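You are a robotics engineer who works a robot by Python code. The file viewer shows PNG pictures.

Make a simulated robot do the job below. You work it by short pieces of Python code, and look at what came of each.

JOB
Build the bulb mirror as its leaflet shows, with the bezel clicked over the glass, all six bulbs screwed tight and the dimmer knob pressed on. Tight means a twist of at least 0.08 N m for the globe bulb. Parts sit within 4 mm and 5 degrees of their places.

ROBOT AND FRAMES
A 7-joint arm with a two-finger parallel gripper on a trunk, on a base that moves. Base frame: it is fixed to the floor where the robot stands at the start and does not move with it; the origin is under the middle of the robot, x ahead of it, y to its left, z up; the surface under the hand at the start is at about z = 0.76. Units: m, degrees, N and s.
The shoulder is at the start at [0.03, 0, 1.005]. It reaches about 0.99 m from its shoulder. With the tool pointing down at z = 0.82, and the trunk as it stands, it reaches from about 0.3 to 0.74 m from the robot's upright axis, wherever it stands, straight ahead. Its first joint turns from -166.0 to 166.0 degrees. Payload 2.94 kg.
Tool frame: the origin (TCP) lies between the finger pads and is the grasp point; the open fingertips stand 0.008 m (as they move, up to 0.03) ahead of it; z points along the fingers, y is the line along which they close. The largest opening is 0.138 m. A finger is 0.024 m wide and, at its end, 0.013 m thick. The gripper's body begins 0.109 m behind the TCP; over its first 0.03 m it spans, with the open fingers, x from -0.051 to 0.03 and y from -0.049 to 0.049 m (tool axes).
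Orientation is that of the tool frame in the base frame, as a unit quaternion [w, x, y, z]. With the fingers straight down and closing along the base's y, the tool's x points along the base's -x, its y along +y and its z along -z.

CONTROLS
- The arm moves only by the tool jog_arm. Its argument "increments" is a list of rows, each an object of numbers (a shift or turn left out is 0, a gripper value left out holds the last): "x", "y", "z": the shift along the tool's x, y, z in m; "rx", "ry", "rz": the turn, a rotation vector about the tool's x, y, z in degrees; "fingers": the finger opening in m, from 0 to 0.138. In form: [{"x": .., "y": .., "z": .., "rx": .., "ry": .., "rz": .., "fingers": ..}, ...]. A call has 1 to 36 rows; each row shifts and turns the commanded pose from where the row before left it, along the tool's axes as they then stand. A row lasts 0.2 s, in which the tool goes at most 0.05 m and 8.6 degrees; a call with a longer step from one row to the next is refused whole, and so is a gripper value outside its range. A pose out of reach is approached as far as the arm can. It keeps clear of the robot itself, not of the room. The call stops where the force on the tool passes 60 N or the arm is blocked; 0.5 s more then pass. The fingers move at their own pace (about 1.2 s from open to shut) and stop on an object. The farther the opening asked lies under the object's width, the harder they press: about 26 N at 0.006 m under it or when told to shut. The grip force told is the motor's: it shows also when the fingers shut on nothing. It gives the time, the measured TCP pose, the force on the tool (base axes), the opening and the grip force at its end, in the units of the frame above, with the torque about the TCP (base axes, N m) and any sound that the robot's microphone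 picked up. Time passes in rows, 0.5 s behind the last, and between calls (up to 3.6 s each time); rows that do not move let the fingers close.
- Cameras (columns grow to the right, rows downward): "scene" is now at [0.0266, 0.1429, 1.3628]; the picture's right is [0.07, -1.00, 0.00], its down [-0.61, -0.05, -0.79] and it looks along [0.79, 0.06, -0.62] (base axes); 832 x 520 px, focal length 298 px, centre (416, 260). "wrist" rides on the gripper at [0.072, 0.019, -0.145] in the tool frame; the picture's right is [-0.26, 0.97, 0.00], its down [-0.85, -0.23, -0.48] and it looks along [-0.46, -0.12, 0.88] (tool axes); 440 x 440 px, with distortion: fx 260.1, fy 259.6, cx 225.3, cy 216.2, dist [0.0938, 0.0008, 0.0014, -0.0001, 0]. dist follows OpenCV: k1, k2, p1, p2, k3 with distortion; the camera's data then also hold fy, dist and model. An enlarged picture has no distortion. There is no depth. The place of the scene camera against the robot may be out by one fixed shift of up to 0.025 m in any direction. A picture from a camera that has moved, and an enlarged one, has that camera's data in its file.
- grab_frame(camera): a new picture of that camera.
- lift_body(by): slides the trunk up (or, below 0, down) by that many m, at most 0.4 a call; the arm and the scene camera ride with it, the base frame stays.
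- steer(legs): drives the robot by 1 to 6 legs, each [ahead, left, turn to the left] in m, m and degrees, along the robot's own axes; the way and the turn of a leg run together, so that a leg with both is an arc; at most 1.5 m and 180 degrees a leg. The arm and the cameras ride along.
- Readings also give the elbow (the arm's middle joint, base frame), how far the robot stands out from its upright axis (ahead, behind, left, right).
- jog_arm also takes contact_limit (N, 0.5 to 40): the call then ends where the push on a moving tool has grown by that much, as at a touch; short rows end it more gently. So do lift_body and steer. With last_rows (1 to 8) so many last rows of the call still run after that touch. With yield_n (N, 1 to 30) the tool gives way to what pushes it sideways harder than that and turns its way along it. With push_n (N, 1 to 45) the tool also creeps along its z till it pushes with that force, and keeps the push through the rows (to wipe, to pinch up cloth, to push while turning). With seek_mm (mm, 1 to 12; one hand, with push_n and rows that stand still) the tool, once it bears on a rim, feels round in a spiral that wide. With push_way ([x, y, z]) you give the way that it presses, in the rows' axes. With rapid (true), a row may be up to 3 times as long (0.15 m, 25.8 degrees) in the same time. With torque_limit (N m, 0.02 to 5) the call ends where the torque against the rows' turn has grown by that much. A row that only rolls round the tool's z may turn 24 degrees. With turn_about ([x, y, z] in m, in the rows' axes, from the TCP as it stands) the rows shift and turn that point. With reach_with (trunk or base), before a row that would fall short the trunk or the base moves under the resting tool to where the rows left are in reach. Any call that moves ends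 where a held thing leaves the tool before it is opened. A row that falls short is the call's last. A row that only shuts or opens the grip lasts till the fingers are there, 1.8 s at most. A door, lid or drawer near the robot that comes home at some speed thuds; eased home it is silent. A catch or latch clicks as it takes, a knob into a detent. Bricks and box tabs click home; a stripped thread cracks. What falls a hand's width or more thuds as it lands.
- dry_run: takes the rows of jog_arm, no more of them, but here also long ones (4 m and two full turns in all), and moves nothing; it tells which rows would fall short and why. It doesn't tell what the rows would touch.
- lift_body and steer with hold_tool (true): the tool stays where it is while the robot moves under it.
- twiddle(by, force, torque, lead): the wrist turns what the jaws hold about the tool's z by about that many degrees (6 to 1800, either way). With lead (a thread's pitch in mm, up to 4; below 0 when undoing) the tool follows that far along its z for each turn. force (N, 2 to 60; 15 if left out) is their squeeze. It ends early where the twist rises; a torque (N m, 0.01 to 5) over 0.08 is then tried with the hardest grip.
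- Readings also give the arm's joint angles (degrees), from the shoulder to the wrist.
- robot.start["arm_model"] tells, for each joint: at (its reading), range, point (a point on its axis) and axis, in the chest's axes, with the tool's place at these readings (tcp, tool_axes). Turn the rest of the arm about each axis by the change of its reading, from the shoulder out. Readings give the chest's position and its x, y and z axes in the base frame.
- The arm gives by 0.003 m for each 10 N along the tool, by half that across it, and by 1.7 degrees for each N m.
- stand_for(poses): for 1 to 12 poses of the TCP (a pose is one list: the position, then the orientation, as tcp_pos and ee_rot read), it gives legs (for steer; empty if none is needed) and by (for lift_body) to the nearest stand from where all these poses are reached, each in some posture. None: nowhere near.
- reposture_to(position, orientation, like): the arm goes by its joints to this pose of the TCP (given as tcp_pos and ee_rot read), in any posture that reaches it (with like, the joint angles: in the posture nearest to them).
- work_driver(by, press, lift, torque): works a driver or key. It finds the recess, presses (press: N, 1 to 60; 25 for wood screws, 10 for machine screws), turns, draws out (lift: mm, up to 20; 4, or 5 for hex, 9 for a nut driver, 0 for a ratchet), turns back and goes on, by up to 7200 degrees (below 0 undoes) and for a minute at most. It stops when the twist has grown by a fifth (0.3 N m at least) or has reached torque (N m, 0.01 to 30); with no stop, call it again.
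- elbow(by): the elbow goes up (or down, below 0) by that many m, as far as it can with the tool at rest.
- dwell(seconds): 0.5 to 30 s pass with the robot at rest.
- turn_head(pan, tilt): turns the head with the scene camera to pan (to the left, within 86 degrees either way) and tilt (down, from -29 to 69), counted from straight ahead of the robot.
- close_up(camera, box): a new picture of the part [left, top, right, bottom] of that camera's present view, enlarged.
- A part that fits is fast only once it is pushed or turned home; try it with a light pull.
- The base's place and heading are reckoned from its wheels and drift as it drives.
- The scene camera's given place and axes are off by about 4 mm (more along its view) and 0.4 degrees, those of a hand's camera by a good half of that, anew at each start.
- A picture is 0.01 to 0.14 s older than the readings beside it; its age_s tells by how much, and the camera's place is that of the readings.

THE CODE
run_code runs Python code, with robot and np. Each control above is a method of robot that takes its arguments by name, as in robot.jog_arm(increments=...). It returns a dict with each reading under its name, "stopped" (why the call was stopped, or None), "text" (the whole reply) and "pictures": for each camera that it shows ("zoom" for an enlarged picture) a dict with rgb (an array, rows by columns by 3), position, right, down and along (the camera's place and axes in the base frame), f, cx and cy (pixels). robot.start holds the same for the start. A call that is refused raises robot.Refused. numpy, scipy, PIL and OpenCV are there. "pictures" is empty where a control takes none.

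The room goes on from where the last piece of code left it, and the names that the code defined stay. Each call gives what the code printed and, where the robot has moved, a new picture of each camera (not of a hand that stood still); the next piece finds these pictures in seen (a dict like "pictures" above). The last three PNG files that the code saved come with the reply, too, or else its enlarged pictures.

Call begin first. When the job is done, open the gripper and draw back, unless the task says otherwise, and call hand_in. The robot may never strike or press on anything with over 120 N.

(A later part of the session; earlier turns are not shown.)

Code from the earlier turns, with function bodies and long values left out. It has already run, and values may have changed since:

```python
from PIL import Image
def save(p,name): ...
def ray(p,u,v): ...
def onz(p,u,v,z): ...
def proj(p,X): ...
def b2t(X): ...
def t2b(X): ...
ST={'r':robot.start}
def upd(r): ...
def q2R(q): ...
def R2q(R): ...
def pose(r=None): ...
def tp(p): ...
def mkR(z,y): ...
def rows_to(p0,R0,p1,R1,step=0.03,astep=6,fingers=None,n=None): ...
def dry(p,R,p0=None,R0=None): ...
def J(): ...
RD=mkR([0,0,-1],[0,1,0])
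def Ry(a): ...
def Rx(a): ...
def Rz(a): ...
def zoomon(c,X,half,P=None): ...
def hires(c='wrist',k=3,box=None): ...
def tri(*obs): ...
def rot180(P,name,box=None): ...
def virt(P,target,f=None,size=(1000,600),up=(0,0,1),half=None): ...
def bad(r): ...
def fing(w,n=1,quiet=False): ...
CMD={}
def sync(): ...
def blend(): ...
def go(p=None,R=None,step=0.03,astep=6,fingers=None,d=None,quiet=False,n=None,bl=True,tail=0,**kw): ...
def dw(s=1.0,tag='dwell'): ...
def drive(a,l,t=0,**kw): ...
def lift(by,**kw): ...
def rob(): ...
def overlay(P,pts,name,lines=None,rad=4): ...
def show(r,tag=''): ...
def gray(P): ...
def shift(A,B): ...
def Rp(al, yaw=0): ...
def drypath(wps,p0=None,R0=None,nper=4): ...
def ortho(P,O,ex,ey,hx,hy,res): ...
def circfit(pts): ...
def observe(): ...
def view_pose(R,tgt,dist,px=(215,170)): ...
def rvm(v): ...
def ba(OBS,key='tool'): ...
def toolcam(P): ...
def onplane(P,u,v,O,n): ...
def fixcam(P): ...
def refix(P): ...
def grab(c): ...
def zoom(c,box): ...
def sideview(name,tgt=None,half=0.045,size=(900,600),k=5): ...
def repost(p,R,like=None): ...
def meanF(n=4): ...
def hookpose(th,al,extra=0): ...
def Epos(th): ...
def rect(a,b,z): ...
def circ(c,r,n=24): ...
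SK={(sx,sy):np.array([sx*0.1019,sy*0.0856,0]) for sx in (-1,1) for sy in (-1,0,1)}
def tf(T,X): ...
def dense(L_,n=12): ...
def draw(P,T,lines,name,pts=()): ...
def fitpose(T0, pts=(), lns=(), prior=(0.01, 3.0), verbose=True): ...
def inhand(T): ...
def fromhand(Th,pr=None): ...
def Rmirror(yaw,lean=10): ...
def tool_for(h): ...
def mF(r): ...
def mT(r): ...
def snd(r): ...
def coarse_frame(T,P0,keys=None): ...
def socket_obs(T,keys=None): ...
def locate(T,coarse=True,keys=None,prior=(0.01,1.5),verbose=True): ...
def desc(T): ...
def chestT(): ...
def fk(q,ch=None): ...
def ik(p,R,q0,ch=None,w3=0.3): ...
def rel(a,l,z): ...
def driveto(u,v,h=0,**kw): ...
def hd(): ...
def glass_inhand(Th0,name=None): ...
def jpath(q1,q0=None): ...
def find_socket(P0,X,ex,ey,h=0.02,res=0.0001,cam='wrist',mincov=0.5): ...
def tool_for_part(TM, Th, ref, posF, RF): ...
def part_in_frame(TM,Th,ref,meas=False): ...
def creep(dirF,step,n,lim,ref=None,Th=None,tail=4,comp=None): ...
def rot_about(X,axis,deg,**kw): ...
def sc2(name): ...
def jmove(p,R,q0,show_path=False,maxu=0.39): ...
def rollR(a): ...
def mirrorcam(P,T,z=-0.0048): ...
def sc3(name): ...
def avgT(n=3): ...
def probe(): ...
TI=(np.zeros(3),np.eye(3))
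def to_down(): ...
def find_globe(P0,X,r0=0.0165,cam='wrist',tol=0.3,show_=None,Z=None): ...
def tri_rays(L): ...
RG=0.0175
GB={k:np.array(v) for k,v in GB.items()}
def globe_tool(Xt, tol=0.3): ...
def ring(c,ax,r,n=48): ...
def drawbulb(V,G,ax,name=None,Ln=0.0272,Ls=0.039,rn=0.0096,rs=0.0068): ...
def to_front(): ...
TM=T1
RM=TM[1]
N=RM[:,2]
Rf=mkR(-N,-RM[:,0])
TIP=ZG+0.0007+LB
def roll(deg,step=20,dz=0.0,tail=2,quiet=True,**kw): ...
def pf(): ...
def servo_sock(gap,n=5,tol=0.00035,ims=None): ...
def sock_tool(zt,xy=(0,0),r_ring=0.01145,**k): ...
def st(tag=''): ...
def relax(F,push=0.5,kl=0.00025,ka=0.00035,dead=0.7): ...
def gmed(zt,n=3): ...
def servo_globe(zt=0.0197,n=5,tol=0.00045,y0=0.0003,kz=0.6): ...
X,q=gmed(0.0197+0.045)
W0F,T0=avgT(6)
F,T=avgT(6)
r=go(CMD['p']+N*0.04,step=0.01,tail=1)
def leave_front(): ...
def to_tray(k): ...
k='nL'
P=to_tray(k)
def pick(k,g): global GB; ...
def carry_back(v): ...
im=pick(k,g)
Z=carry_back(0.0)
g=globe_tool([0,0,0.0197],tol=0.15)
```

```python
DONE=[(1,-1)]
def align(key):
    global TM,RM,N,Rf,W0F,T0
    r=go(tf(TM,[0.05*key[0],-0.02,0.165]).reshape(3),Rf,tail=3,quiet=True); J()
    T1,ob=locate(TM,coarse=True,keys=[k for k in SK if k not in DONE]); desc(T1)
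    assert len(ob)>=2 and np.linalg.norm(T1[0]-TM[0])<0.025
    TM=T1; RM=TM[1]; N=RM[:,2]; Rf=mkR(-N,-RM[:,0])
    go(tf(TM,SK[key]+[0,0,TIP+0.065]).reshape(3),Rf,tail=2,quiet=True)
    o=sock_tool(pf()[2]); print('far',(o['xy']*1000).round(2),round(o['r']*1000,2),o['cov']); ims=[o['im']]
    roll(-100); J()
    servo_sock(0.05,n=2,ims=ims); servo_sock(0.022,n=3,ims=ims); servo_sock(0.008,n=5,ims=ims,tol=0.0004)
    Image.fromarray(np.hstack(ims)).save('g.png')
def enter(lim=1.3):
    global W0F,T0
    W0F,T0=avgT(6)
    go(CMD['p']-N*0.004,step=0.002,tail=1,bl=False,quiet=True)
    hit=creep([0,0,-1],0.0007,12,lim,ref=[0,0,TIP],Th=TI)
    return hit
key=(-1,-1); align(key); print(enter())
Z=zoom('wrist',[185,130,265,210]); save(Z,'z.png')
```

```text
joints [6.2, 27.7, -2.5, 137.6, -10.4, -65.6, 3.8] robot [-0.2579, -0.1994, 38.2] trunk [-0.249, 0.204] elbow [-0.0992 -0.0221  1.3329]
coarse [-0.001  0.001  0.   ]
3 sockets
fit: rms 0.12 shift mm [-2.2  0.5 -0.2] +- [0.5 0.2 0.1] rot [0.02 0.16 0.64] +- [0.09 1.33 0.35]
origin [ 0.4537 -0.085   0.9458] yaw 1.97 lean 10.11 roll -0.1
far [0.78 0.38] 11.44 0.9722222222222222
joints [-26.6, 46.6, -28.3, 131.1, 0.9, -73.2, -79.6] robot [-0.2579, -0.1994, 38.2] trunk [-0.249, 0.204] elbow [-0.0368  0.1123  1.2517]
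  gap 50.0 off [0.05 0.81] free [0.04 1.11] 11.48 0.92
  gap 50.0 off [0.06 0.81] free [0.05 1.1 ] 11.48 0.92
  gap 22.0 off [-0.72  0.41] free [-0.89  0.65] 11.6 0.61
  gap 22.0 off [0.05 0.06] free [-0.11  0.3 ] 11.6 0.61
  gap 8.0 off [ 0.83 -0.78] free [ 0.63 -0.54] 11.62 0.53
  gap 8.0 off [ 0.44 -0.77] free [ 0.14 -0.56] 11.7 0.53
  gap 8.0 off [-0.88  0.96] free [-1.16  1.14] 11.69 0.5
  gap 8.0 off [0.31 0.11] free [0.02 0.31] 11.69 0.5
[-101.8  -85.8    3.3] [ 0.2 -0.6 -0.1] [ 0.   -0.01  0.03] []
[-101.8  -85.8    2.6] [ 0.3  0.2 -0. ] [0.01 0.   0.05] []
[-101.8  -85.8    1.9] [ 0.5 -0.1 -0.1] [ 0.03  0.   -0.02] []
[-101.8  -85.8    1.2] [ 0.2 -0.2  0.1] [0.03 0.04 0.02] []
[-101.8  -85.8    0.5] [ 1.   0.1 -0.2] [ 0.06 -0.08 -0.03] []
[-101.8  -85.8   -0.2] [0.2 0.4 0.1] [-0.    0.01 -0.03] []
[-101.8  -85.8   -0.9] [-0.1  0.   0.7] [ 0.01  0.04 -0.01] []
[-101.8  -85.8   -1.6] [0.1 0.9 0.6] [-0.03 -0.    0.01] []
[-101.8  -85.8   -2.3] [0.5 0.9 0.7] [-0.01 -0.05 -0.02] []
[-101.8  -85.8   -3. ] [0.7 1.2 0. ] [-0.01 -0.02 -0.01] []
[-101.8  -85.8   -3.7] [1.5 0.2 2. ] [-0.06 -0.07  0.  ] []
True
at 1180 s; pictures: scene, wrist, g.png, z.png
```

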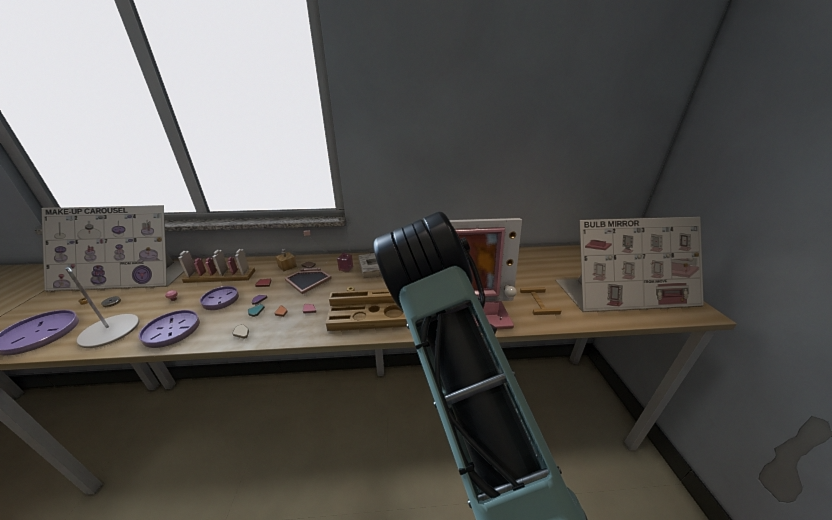

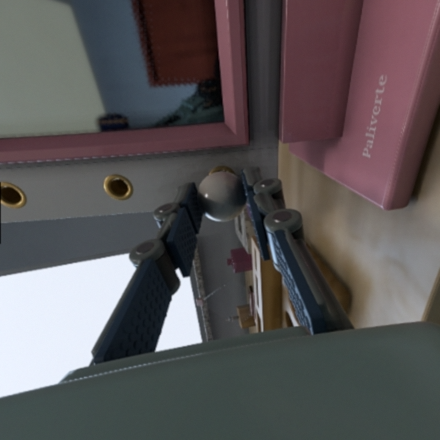

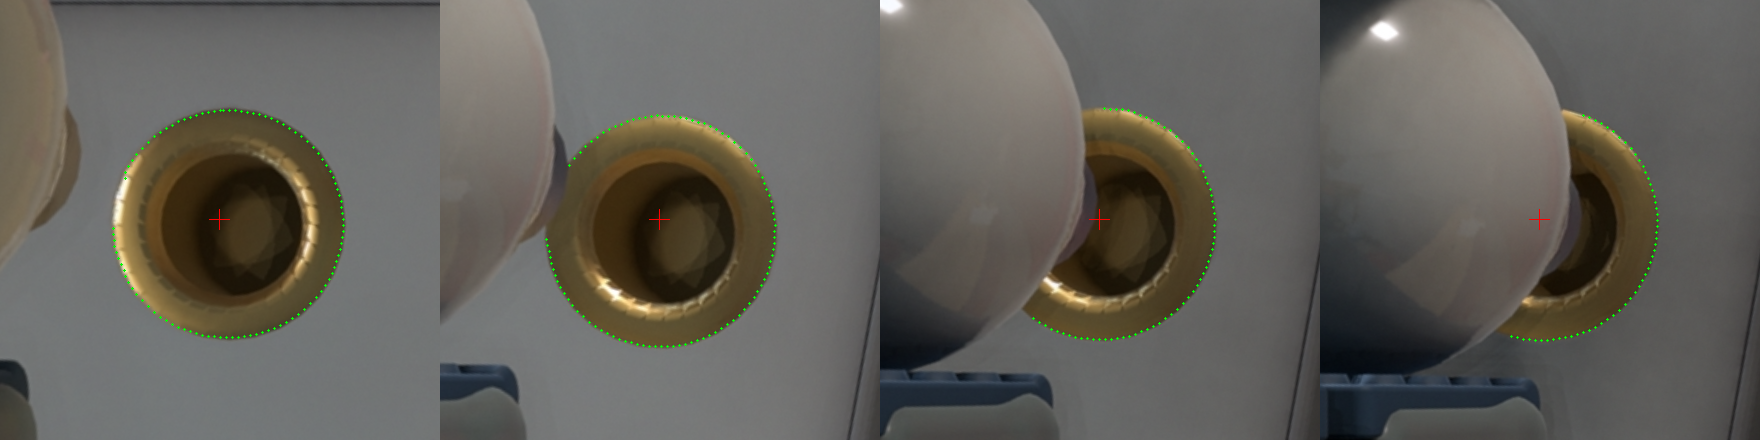

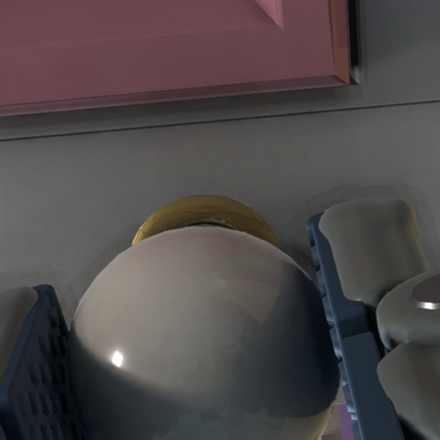

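```python
def rollang():
    M=Rf.T@CMD['R']; return np.degrees(np.arctan2(M[1,0],M[0,0]))
TURN=[0.0]
def stroke(deg=200,sub=25,push=0.5,verbose=True):
    n=int(round(deg/sub)); log=[]
    for i in range(n):
        r=roll(sub,step=12.5,dz=0.0028*sub/360,tail=1); s=snd(r); TURN[0]+=sub
        F,T=probe(); s+=snd(ST['r'])
        log.append(f"{TURN[0]:.0f}: Z{(pf()[2]-TIP)*1000:.1f} F{F.round(1)} T{T[2]:.2f} {s or ''}")
        if s or np.linalg.norm(F)>7: print('\n'.join(log)); raise RuntimeError('check')
        if T[2]>0.075:
            F,T=probe()
            if T[2]>0.07: print('\n'.join(log)); relax(F,push=0); return True
        relax(F,push=push)
    print('\n'.join(log) if verbose else log[-1]); return False
def pulltest(lim=1.3):
    z0=pf()[2]; hit=creep([0,0,1],0.0006,7,lim,ref=[0,0,TIP],Th=TI)
    go(CMD['p']-N*(pf()[2]-z0),step=0.001,tail=2,bl=False,quiet=True); F,T=st('back'); return hit
F,T=probe(); relax(F*[1,1,0],push=0)
stroke(200,push=1.0); print('holds',pulltest()); J()
Z=zoom('wrist',[185,130,265,210]); save(Z,'z.png')
```

```text
25: Z-3.9 F[-0.2 -1.1  2.2] T0.01 
50: Z-3.7 F[-0.4 -0.8  2.3] T0.00 
75: Z-3.4 F[-0.4 -0.3 -0.2] T0.02 
100: Z-4.0 F[-0.4 -0.5  2.1] T-0.01 
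125: Z-3.8 F[-0.   0.5 -0.7] T-0.03 
150: Z-4.6 F[-0.8 -0.7  2.1] T0.04 
175: Z-4.4 F[-0.5  0.2 -0.4] T-0.02 
200: Z-5.1 F[-2.3  2.1  2.3] T0.02 
[-102.3  -85.8   -4.1] [-0.2  0.3 -2.1] [ 0.11  0.01 -0.  ] []
back [-102.3  -85.8   -4.7] F [-0.2  0.4 -0.8] T [-0.011 -0.018 -0.006] j7 71.3 w 0.0345 []
holds True
joints [30.8, 55.6, 36.4, 118.2, -4.2, -64.4, 71.3] robot [-0.2579, -0.1994, 38.2] trunk [-0.249, 0.204] elbow [-0.0193 -0.1419  1.2093]
at 1209 s; pictures: scene, wrist, z.png
```

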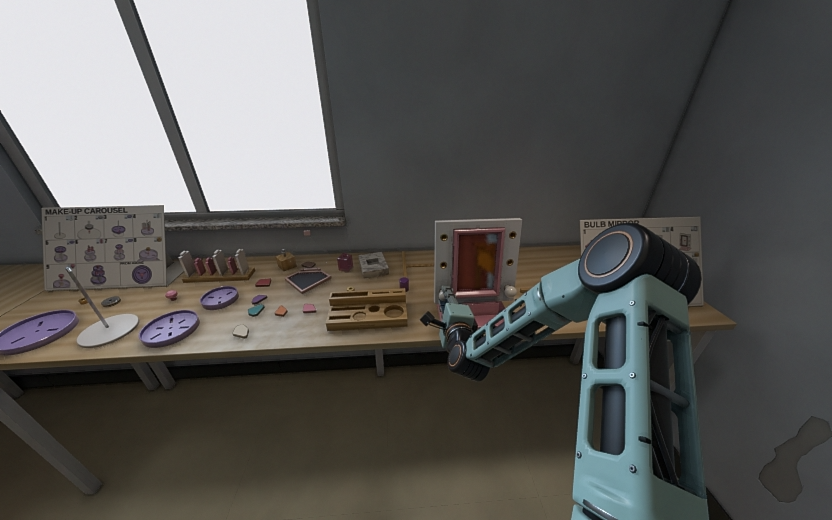

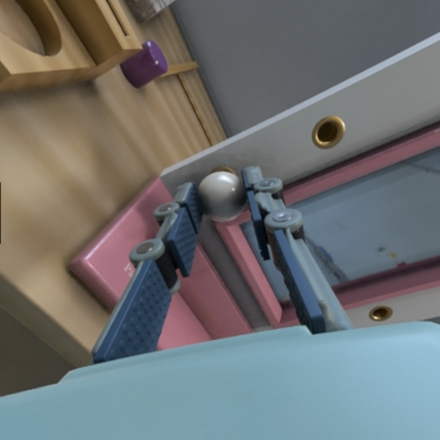

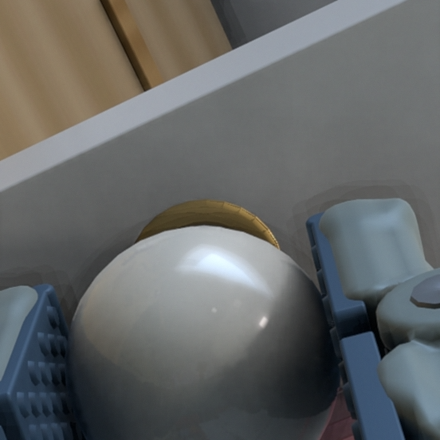

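```python
def regrip(to=-100,w=0.030):
    global W0F,T0
    r=fing(0.045,n=3,quiet=True); s=snd(r)
    a=rollang(); roll(to-a,step=20)
    X=servo_globe(n=3,tol=0.0006,kz=0.4)
    W0F,T0=avgT(5)
    r=fing(w,n=4,quiet=True); s+=snd(r); assert 0.033<r['grip_width']<0.036 and not s,(r['grip_width'],s)
    F,T=probe(); relax(F,push=0)
def screw_home(nmax=6):
    for i in range(nmax):
        regrip()
        if stroke(200,verbose=False): return True
    return False
def tighten(goal=0.17):
    regrip(to=-15,w=0.028); out=[]
    for i in range(24):
        r=roll(2,step=1,tail=1); s=snd(r); F,T=probe(); out.append(round(T[2],3))
        if s: print(s); break
        if np.linalg.norm(F)>2.5: relax(F,push=0)
        if T[2]>goal:
            F,T=avgT(6); t=((T-T0)@RM)[2]; out.append(('avg',round(t,3)))
            if t>goal-0.01: break
    print('tighten',out,'grip',ST['r']['grasp_force'],'Z',round((pf()[2]-TIP)*1000,1))
    r=fing(0.046,n=3,quiet=True); print(snd(r)); return out
print('seated',screw_home(),TURN)
tighten()
Z=zoomon('scene',tf(TM,SK[key]+[0,0,0.02]).reshape(3),0.045); save(Z,'z.png')
```

```text
globe [1.09 0.41 0.23] 0.69
  globe [0.17 0.14 0.34] 0.67
400: Z-6.2 F[-2.8  0.4 -0.3] T0.01 
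  globe [1.32 0.9  1.07] 0.7
  globe [ 1.69 -0.06 -0.31] 0.68
  globe [ 0.64 -0.23 -0.16] 0.68
600: Z-8.3 F[-0.3  0.2 -0.1] T-0.02 
  globe [0.27 0.45 0.52] 0.72
800: Z-10.8 F[-0.4 -0.5  2.9] T0.03 
  globe [ 0.07  0.34 -0.47] 0.7
825: Z-10.2 F[ 0.3 -0.2 -0.4] T-0.02 
850: Z-10.7 F[-0.1  0.1 -0.2] T-0.03 
875: Z-10.9 F[-0.2  0.1 -0.3] T-0.02 
900: Z-11.4 F[ 0.  -0.2  0. ] T0.10 
seated True [900.0]
  globe [ 1.21  0.58 -0.43] 0.64
  globe [ 0.25  0.14 -0.71] 0.65
tighten [np.float64(0.118), np.float64(0.224), ('avg', np.float64(0.196))] grip 16.1 Z -11.2
[]
at 1347 s; pictures: scene, wrist, z.png
```

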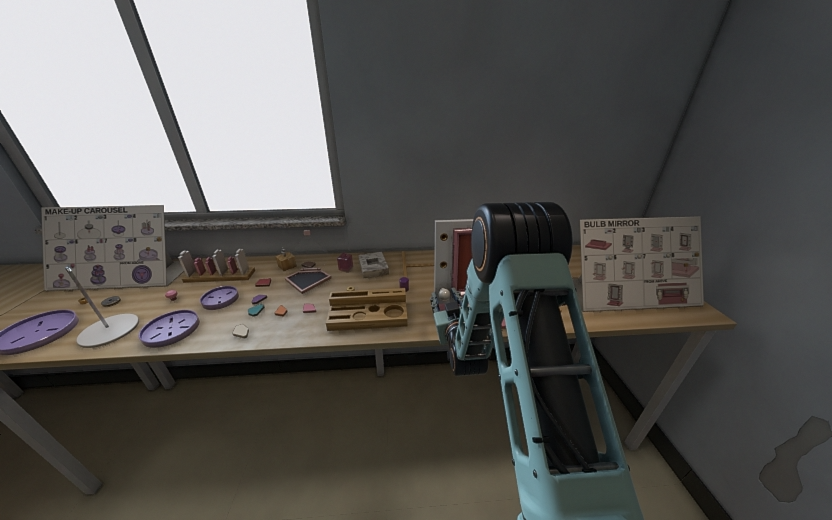

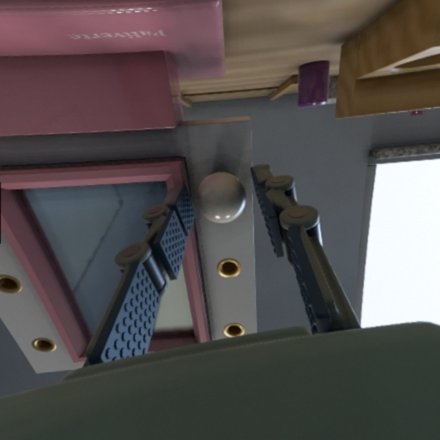

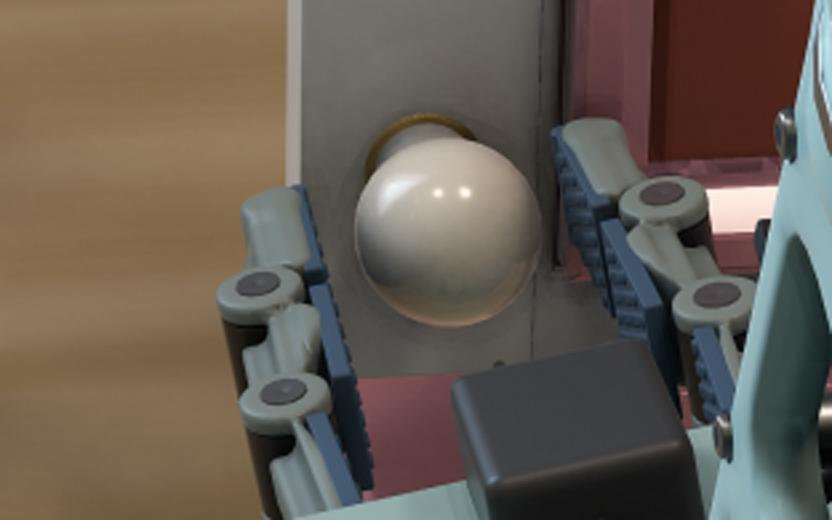

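```python
def finish(key):
    DONE.append(key)
    r=go(CMD['p']+N*0.045,step=0.01,tail=1,quiet=True); print(snd(r))
    r=go(tf(TM,[0.03*key[0],-0.01,0.165]).reshape(3),Rf,tail=3,quiet=True); J()
    ks=[k for k in SK if k not in DONE]
    if len(ks)>=3:
        T1,ob=locate(TM,coarse=False,keys=ks); desc(T1); desc(TM)
    Z=hires('wrist',2); Image.fromarray(Z['rgb']).save('h0.png')
finish(key)
leave_front()
k='mR'; P=to_tray(k)
g=find_globe(P,GB[k],RG,tol=0.35); print(g['X'],g['q'],GB[k]); Image.fromarray(g['im']).save('g.png')
```

```text
[]
joints [10.9, 26.3, -2.2, 137.1, -16.4, -64.3, 5.7] robot [-0.2579, -0.1994, 38.2] trunk [-0.249, 0.204] elbow [-0.1106 -0.0359  1.3361]
2 sockets
fit: rms 0.0 shift mm [ 0.4  0.  -0.6] +- [1.4 0.7 0.2] rot [-0.02 -0.    0.01] +- [0.16 1.5  1.48]
origin [ 0.4542 -0.0849  0.9451] yaw 1.98 lean 10.11 roll -0.07
origin [ 0.4537 -0.085   0.9458] yaw 1.97 lean 10.11 roll -0.1
robot at (array([-0.4094, -0.001 ]), np.float64(0.19999999999999574))
 p [0.2506 0.0012 1.0003] z [ 0.927  0.004 -0.375] y [-0.004  1.    -0.001] F [ 0.4 -1.3  0.4] T [-0.01  0.02  0.01] w 0.0464 g 0.0
joints [0.3, 17.5, 0.1, 125.6, -0.4, -31.2, 0.2] robot [-0.3242, -0.2508, 37.8] trunk [-0.248, 0.205] elbow [-0.2381 -0.0004  1.3627]
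jmove [1.2, 11.7, 1.1, 105.1, -0.3, 38.2, -0.1]  
 p [0.0489 0.0004 1.0001] z [ 0.001  0.002 -1.   ] y [0.003 1.    0.002] F [ 0.3 -0.4  0.2] T [ 0.01  0.   -0.04] w 0.0464 g 0.0
joints [1.2, 9.5, 1.1, 103.5, 0.0, 67.0, 0.1] robot [-0.3242, -0.2508, 37.8] trunk [-0.248, 0.205] elbow [-0.2888  0.0005  1.3795]
lift p [0.0499 0.0014 1.1292] z [ 0.001  0.002 -1.   ] y [0.003 1.    0.002] F [0.5 0.6 0.4] T [0.   0.   0.02] w 0.0464 g 0.1
joints [0.4, 9.5, 0.2, 103.3, 0.2, 67.2, -0.1] robot [-0.3242, -0.2508, 37.8] trunk [-0.378, 0.075] elbow [-0.2888 -0.0001  1.5042]
robot at (array([-0.3045, -0.2311]), np.float64(-0.30000000000000426))
robot at (array([ 0.1098, -0.2511]), np.float64(0.0))
 p [ 0.7489 -0.2545  0.9721] z [-0.001 -0.004 -1.   ] y [ 0.001  1.    -0.004] F [-0.8  0.3  0.4] T [-0.    0.01  0.02] w 0.0464 g 0.0 Fmean [-0.02 -0.01 -0.27]
joints [-0.2, 46.4, -0.2, 71.8, 0.0, 61.8, 0.1] robot [0.2406, -0.1316, 37.6] trunk [-0.376, 0.077] elbow [ 0.4251 -0.2548  1.3772]
[ 0.747  -0.2349  0.8078] 1.0 [ 0.7483 -0.2436  0.808 ]
at 1370 s; pictures: scene, wrist, h0.png, g.png
```

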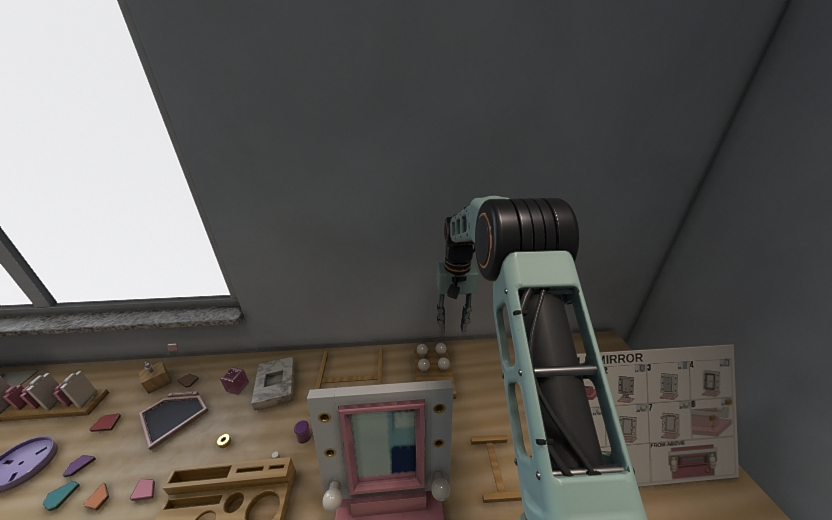

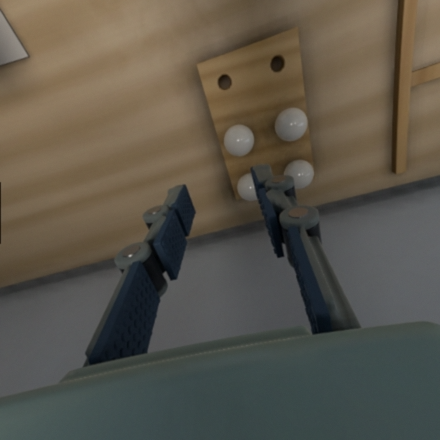

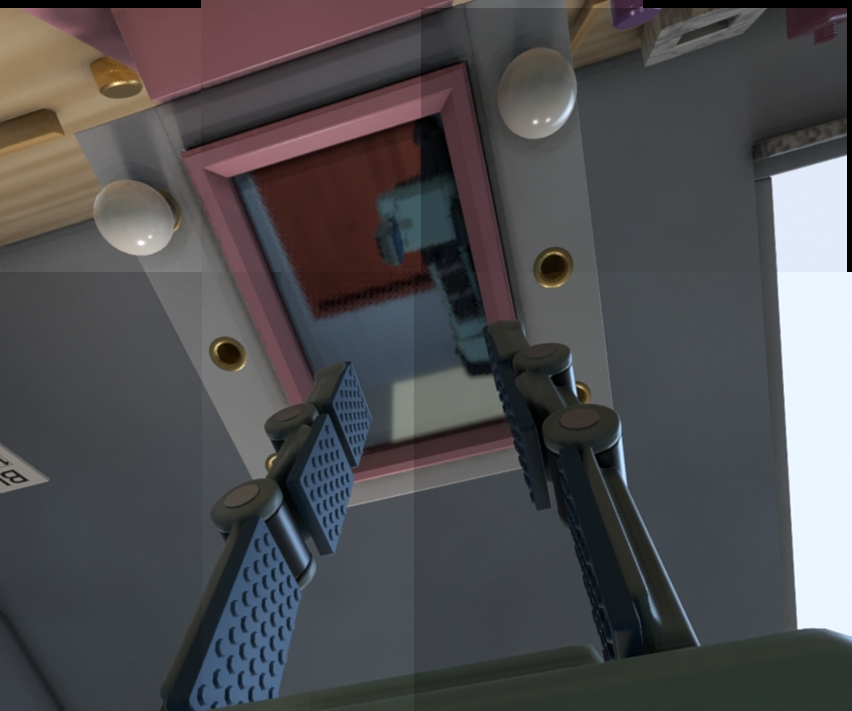

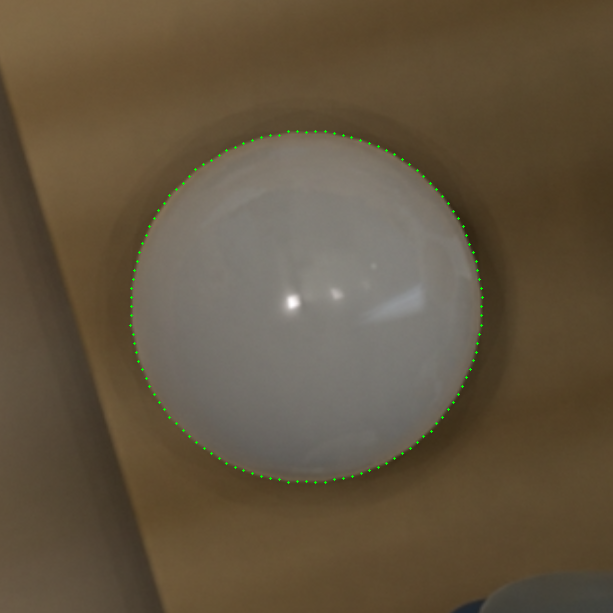

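```python
im=pick(k,g); Z=carry_back(-0.18)
g=globe_tool([0,0,0.0197],tol=0.15); print(g['X']*1000,g['q'])
Image.fromarray(np.hstack([im,g['im']])).save('g.png'); save(Z,'z.png')
```

```text
joints [-1.9, 54.9, -0.2, 74.7, 0.0, 50.5, 1.9] robot [0.2406, -0.1316, 37.6] trunk [-0.376, 0.077] elbow [ 0.4539 -0.2427  1.3366]
above [-1.4  0.2 57.7] 1.0
 p [ 0.7476 -0.2356  0.8291] z [-0.001 -0.002 -1.   ] y [ 0.001  1.    -0.002] F [-0.2  1.2 -0.2] T [-0.01  0.01  0.  ] w 0.0464 g 0.1 Fmean [ 0.02 -0.18 -0.1 ]
  globe [0.93 0.34 1.11] 1.0
  globe [-0.04  0.3   0.17] 1.0
 p [ 0.7469 -0.2366  0.8293] z [-0.001 -0.002 -1.   ] y [ 0.001  1.    -0.002] F [0.3 0.8 0.1] T [-0.01  0.01  0.  ] w 0.0345 g 12.6 Fmean [-0.01 -0.18 -0.05]
held [-0.    0.4  19.71] 0.7722222222222223 []
 p [ 0.7468 -0.236   0.8343] z [-0.001 -0.002 -1.   ] y [ 0.001  1.    -0.002] F [ 0.7  0.3 -0.1] T [ 0.    0.   -0.03] w 0.0345 g 13.0 Fmean [ 0.22 -0.34 -0.06]
[]
 p [ 0.7468 -0.238   0.905 ] z [-0.001 -0.002 -1.   ] y [ 0.001  1.    -0.002] F [-0.6  0.2  0.2] T [0.03 0.02 0.01] w 0.0345 g 12.6 Fmean [-0.   -0.3  -0.16]
lifted [-0.3   0.26 20.39] 0.5333333333333333
robot at (array([-0.3969, -0.2307]), np.float64(0.29999999999999716))
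lift p [ 0.1037 -0.2266  1.0184] z [ 0.004 -0.001 -1.   ] y [-0.006  1.    -0.001] F [ 0.3  0.2 -1.1] T [ 0.02 -0.03  0.  ] w 0.0345 g 12.3
joints [0.6, 14.9, 0.4, 92.9, -0.2, 72.0, -0.1] robot [-0.1741, -0.4252, 37.9] trunk [-0.246, 0.207] elbow [-0.2417 -0.2271  1.3664]
 p [ 0.2019 -0.2278  1.0396] z [ 0.499  0.004 -0.866] y [-0.004  1.     0.003] F [ 0.1 -0.1 -0.3] T [0.02 0.01 0.  ] w 0.0345 g 12.0
joints [1.1, 9.9, 0.4, 102.2, 0.8, 38.0, -1.2] robot [-0.1741, -0.4252, 37.9] trunk [-0.246, 0.207] elbow [-0.2702 -0.2268  1.373 ]
jmove [1.3, 18.1, 0.8, 118.1, -0.9, -28.1, 0.3]  
robot at (array([-0.3229, -0.1792]), np.float64(0.7999999999999972))
[-0.7849  0.1098 21.2447] 0.5666666666666667
at 1400 s; pictures: scene, wrist, g.png, z.png
```

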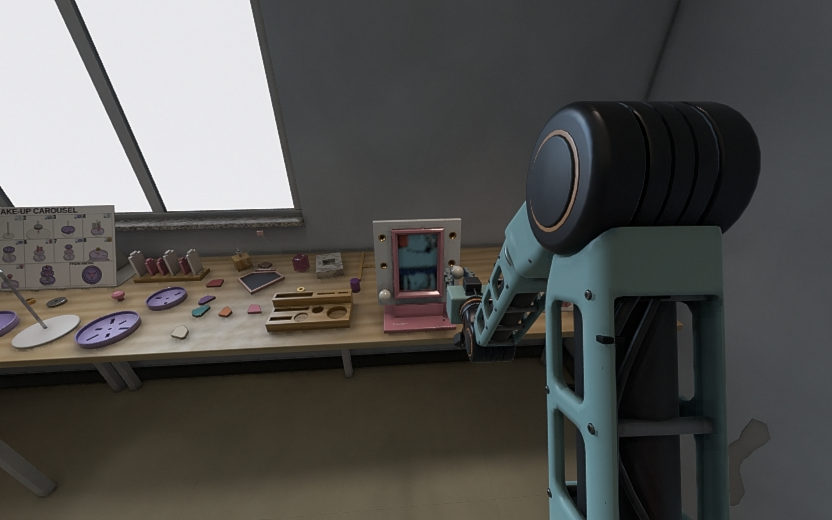

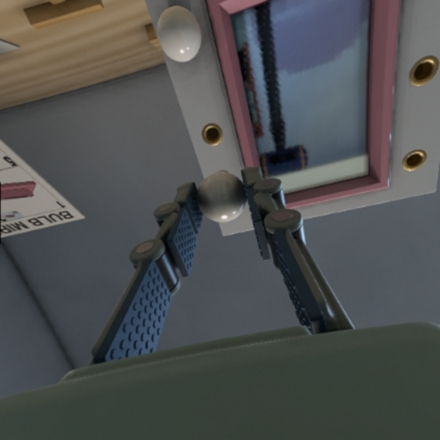

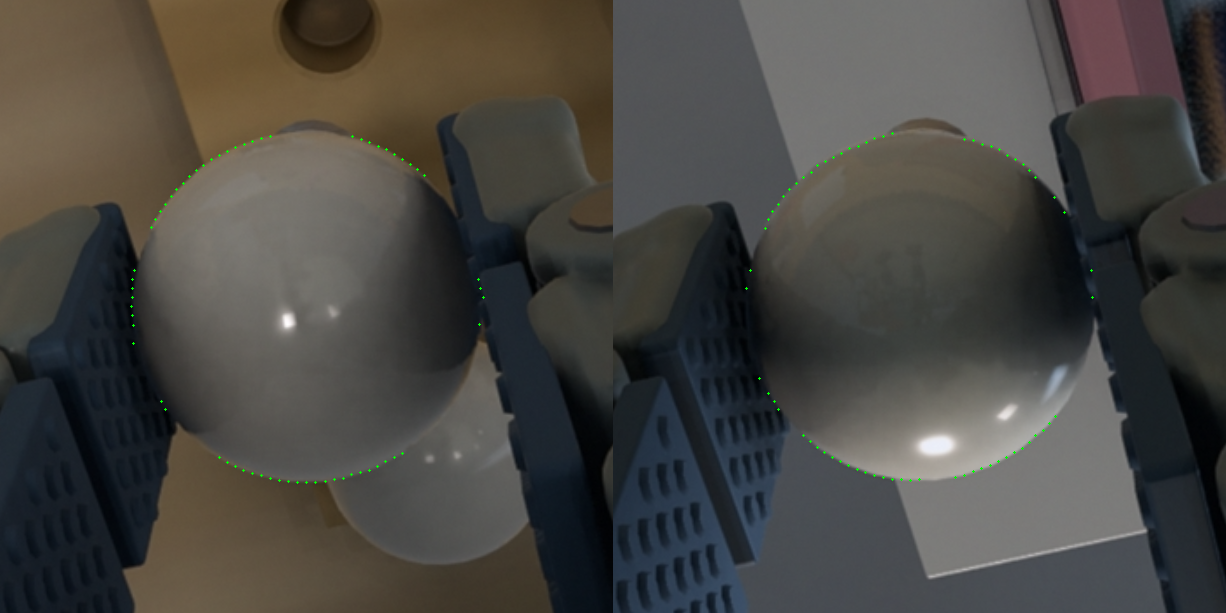

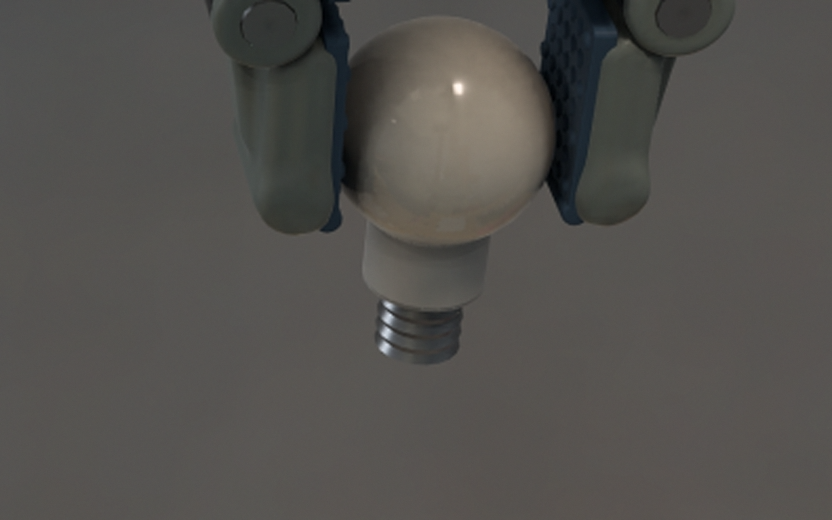

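```python
HG=0.029
def globe_obs(T,keys):
    P0=grab('wrist'); out=[]
    for k_ in keys:
        Xm=SK[k_]+[0,0,HG]; X=tf(T,Xm).reshape(3); uv=proj(P0,X)[0]
        if not(30<uv[0]<410 and 30<uv[1]<300): continue
        g=find_globe(P0,X,RG,tol=0.25)
        if g is None or g['q']<0.6 or np.linalg.norm(g['X']-X)>0.012: continue
        Zc=g['Z']; d=g['d']; dc=np.array([d@Zc['right'],d@Zc['down'],d@Zc['along']])
        Pq=dict(position=Zc['position'],right=Zc['right'],down=Zc['down'],along=Zc['along'],f=1000.,cx=0.,cy=0.)
        out.append((Pq,dc[:2]/dc[2]*1000,Xm)); print('  globe',k_,(T[1].T@(g['X']-T[0])*1000).round(1),round(g['q'],2))
    return out
def relocate(sx):
    global TM,RM,N,Rf
    ks=[k for k in SK if k not in DONE]
    go(tf(TM,[0.03*sx,0.095,0.165]).reshape(3),Rf,tail=3,quiet=True); J()
    T,d=coarse_frame(TM,grab('wrist'),ks); print('coarse',d); assert np.linalg.norm(d)<0.025
    ob=socket_obs(T,ks); n1=len(ob)
    if ob: T=fitpose(T,ob,prior=(0.005,0.5),verbose=False)
    ob+=globe_obs(T,DONE)
    go(tf(T,[0.03*sx,0.0,0.165]).reshape(3),Rf,tail=3,quiet=True)
    ob+=socket_obs(T,ks)+globe_obs(T,DONE); print(n1,len(ob),'obs')
    T=fitpose(T,ob,prior=(0.01,1.0)); desc(T)
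    assert len(ob)>=3 and np.linalg.norm(T[0]-TM[0])<0.025
    TM=T; RM=TM[1]; N=RM[:,2]; Rf=mkR(-N,-RM[:,0])
def align(key):
    relocate(key[0])
    go(tf(TM,SK[key]+[0,0,TIP+0.065]).reshape(3),Rf,tail=2,quiet=True); J()
    o=sock_tool(pf()[2]); print('far',(o['xy']*1000).round(2),round(o['r']*1000,2),o['cov']); ims=[o['im']]
    roll(-100); J()
    servo_sock(0.05,n=2,ims=ims); servo_sock(0.022,n=3,ims=ims); servo_sock(0.008,n=5,ims=ims,tol=0.0004)
    Image.fromarray(np.hstack(ims)).save('g.png')
def enter(lim=1.3):
    global W0F,T0
    W0F,T0=avgT(6)
    go(CMD['p']-N*0.003,step=0.002,tail=1,bl=False,quiet=True)
    return creep([0,0,-1],0.0007,16,lim,ref=[0,0,TIP],Th=TI)
key=(1,0); align(key); print(enter())
Z=zoom('wrist',[185,130,265,210]); save(Z,'z.png')
```

```text
joints [-4.7, 10.4, 3.0, 131.8, 9.2, -42.5, -6.4] robot [-0.1464, -0.3386, 38.4] trunk [-0.246, 0.207] elbow [-0.2002 -0.1659  1.3754]
coarse [-0.004 -0.001  0.   ]
  globe (1, -1) [101.5 -84.3  27.9] 0.98
3 7 obs
fit: rms 2.37 shift mm [0.1 0.6 0.7] +- [0.3 0.2 0.1] rot [-0.03  0.42 -0.54] +- [0.04 0.22 0.22]
origin [ 0.4526 -0.0791  0.9451] yaw 1.28 lean 10.61 roll -0.17
joints [2.6, 27.8, -0.1, 130.4, -4.2, -57.7, 1.9] robot [-0.1464, -0.3386, 38.4] trunk [-0.246, 0.207] elbow [-0.0963 -0.185   1.3273]
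far [-2.16  0.36] 11.33 0.9444444444444444
joints [-19.9, 30.4, -25.2, 130.2, -5.8, -58.4, -84.9] robot [-0.1464, -0.3386, 38.4] trunk [-0.246, 0.207] elbow [-0.0954 -0.118   1.3201]
  gap 50.0 off [-0.37 -2.43] free [-0.36 -2.13] 11.43 0.86
  gap 50.0 off [0.04 0.1 ] free [0.04 0.4 ] 11.45 0.92
  gap 22.0 off [0.17 0.09] free [0.1  0.37] 11.51 0.64
  gap 8.0 off [-0.35  0.26] free [-0.45  0.52] 11.53 0.5
  gap 8.0 off [-0.33  0.2 ] free [-0.43  0.46] 11.53 0.5
[101.1   1.1   4.3] [-0.1  0.1 -0.3] [0.01 0.01 0.  ] []
[101.1   1.1   3.6] [ 0.  -0.2 -0.1] [-0.   -0.01 -0.02] []
[101.1   1.1   2.9] [ 0.  -0.4 -0.2] [-0.01 -0.02 -0.01] []
[101.1   1.1   2.2] [ 0.   0.3 -0.3] [-0.01 -0.02 -0.02] []
[101.1   1.1   1.5] [-0.3 -0.2 -0.2] [-0.01 -0.01 -0.  ] []
[101.1   1.1   0.8] [0.7 0.1 0.8] [ 0.02 -0.03  0.01] []
[101.1   1.1   0.1] [0.7 0.2 0.1] [ 0.   -0.02  0.02] []
[101.1   1.1  -0.6] [ 1.  -0.1  0.1] [-0.   -0.01  0.04] []
[101.1   1.1  -1.3] [0.5 0.2 0.1] [ 0.   -0.04  0.02] []
[101.1   1.1  -2. ] [ 0.3 -0.6  0.1] [-0.01  0.02  0.08] []
[101.1   1.1  -2.7] [ 0.2 -0.7 -0.2] [-0.03 -0.03  0.01] []
[101.1   1.1  -3.4] [ 0.1 -0.5  2.3] [-0.04  0.01 -0.01] []
True
at 1431 s; pictures: scene, wrist, g.png, z.png
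```

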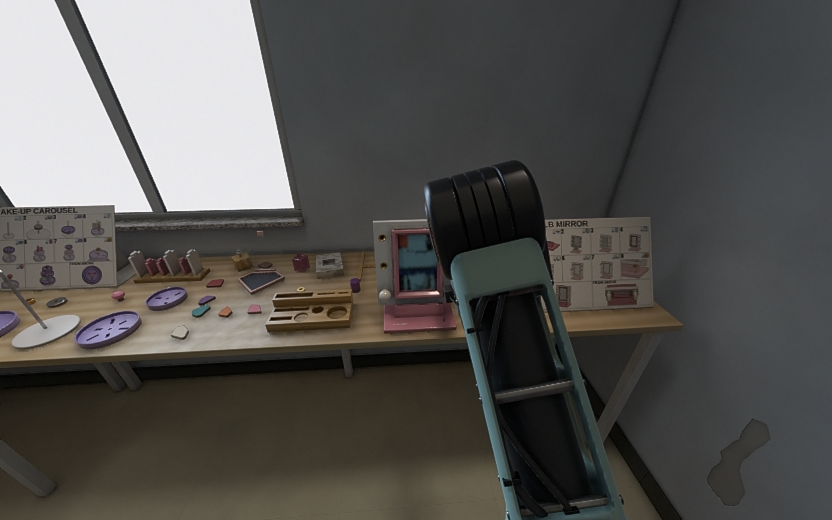

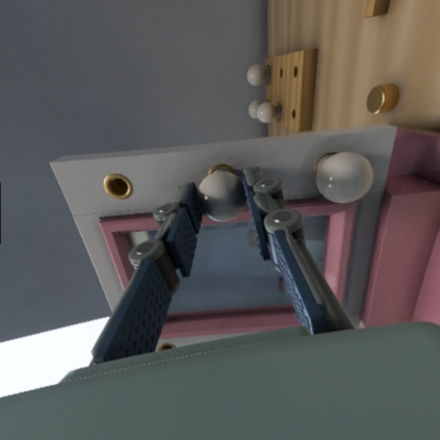

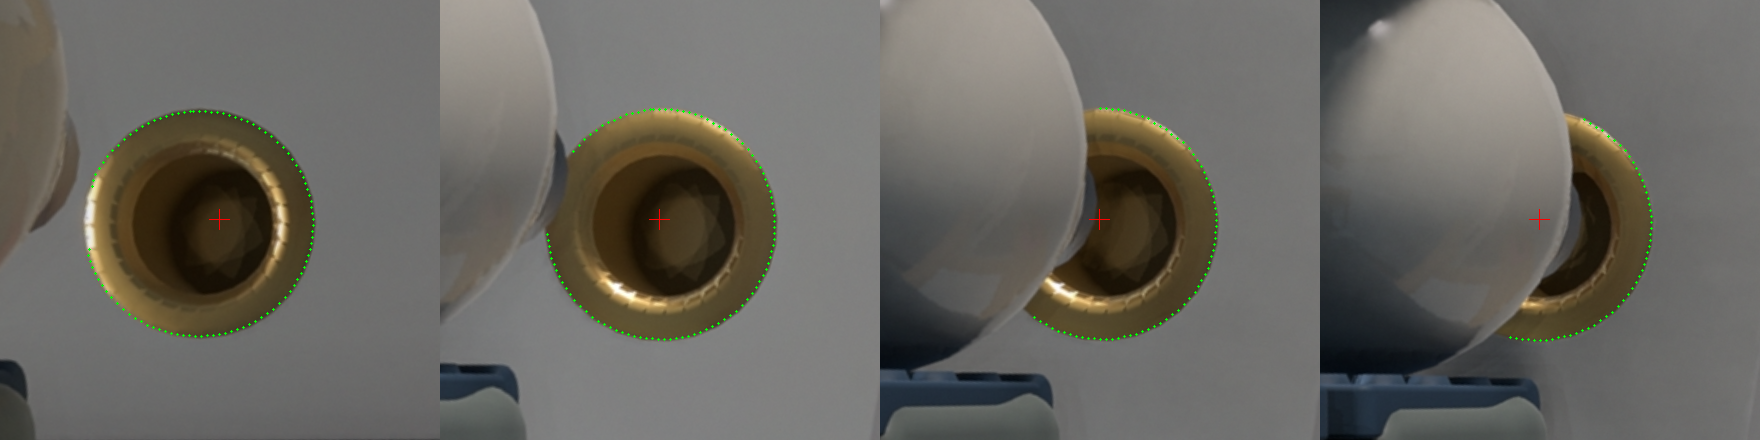

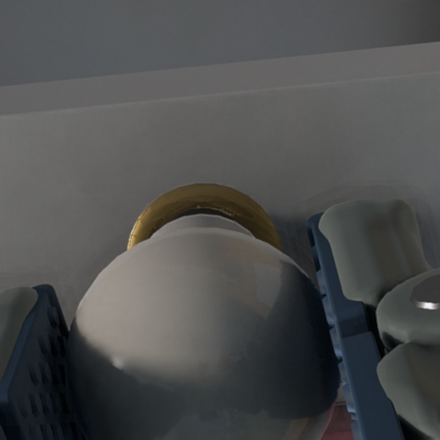

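```python
o=sock_tool(pf()[2]); print(o['xy']*1000,o['cov'])
zs=[]
go(CMD['p']+N*0.0003,step=0.001,tail=1,bl=False,quiet=True)
for i in range(3):
    go(CMD['p']+CMD['R'][:,0]*0.0006,step=0.001,tail=2,bl=False,quiet=True); st()
    o=sock_tool(pf()[2]); print(o['xy']*1000,o['cov']); zs.append(zoom('wrist',[185,130,265,210])['rgb'])
    if o['xy'][0]<-0.0006: break
Image.fromarray(np.hstack(zs).astype(np.uint8)).save('z.png')
```

```text
[1.2849 0.5011] 0.4166666666666667
 [101.7   1.2  -3.1] F [-1.2 -0.2 -0.1] T [0.001 0.068 0.001] j7 -82.3 w 0.0345 []
[0.5824 0.3488] 0.4166666666666667
 [102.3   1.3  -3.1] F [-1.  -0.  -0.3] T [-0.006  0.065 -0.019] j7 -82.3 w 0.0345 []
[0.4875 0.3209] 0.4166666666666667
 [102.9   1.4  -3.1] F [-0.4 -3.8 -0.3] T [-0.102  0.025  0.009] j7 -82.3 w 0.0345 []
[-0.9137 -0.2027] 0.3611111111111111
at 1439 s; pictures: scene, wrist, z.png
```

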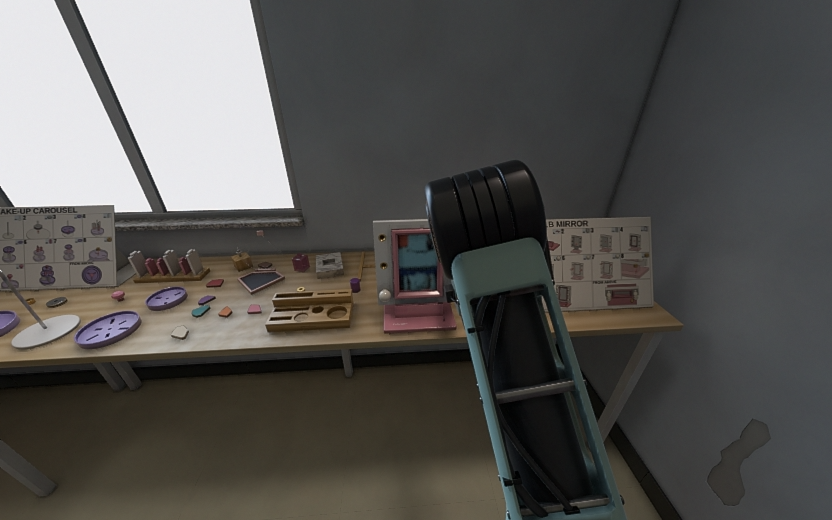

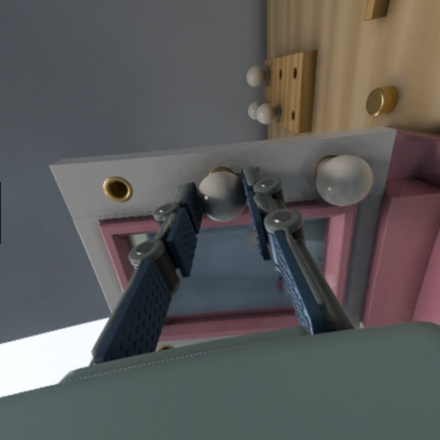

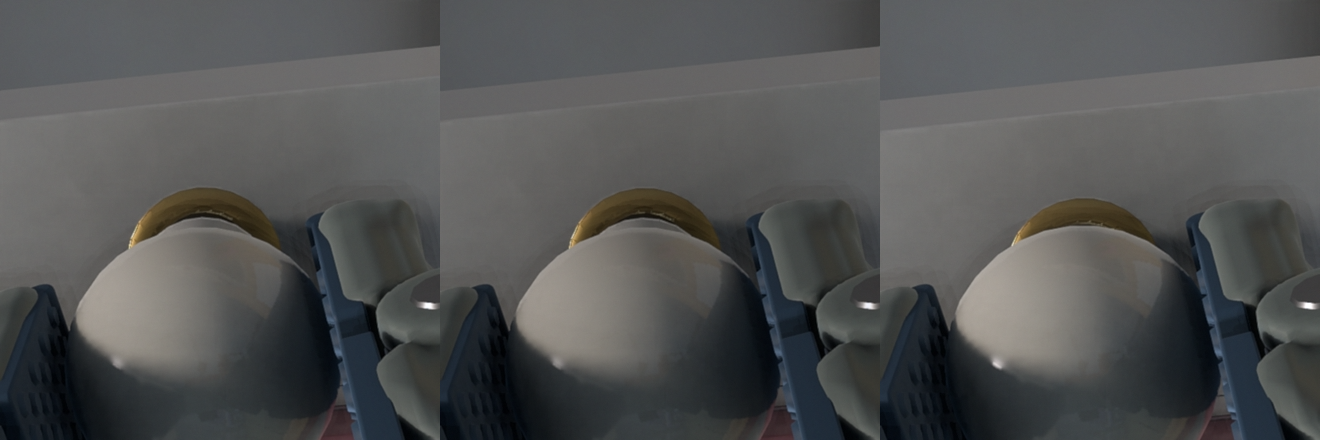

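```python
TURN[0]=0
F,T=probe(); relax(F*[1,1,0],push=0); F,T=st(); relax(F*[1,1,0],push=0)
creep([0,0,-1],0.0004,4,1.0,ref=[0,0,TIP],Th=TI)
stroke(200,push=1.0); ok=pulltest(); print('holds',ok); J()
Z=zoom('wrist',[185,130,265,210]); save(Z,'z.png')
```

```text
[102.9   0.4  -3.1] F [ 0.2 -1.2 -0.1] T [-0.037  0.003 -0.017] j7 -82.3 w 0.0345 []
[102.9   0.1  -3.5] [-0.1  0.1  0.2] [-0.03  0.02  0.02] []
[102.9   0.1  -3.9] [-0.3 -0.2  0.4] [-0.05 -0.01  0.01] []
[102.9   0.1  -4.3] [-0.   0.1  0.1] [-0.05  0.04 -0.02] []
[102.9   0.1  -4.7] [ 0.1 -0.5  2.2] [-0.07  0.01 -0.01] []
25: Z-4.9 F[ 0.5 -1.2  2.4] T-0.00 
50: Z-4.6 F[-0.4 -0.  -0.1] T-0.02 
75: Z-5.2 F[0.  0.2 0.2] T-0.02 
100: Z-5.7 F[-1.9  2.3  2.2] T-0.04 
125: Z-5.5 F[-2.1 -0.1 -0.3] T-0.02 
150: Z-6.1 F[-1.5 -0.5  2.2] T0.02 
175: Z-5.9 F[2.3 2.1 0.8] T-0.04 
200: Z-6.1 F[1.  2.4 1. ] T-0.03 
[102.3   1.5  -5.5] [0.7 0.4 0.3] [-0.06  0.02 -0.03] []
[102.3   1.5  -4.9] [-2.  -0.9 -0.7] [-0.11  0.04  0.01] []
[102.3   1.5  -4.3] [-0.7 -2.7 -1.2] [-0.05  0.02 -0.03] []
[102.3   1.5  -3.7] [-0.1 -3.1 -1.7] [-0.07 -0.02 -0.02] []
back [102.3   1.5  -6.1] F [-0.2 -3.4  1. ] T [-0.17   0.039 -0.01 ] j7 75.1 w 0.0345 []
holds True
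joints [32.8, 42.0, 37.5, 116.6, 1.5, -50.6, 75.1] robot [-0.1464, -0.3386, 38.4] trunk [-0.246, 0.207] elbow [-0.0654 -0.2978  1.2763]
at 1481 s; pictures: scene, wrist, z.png
```

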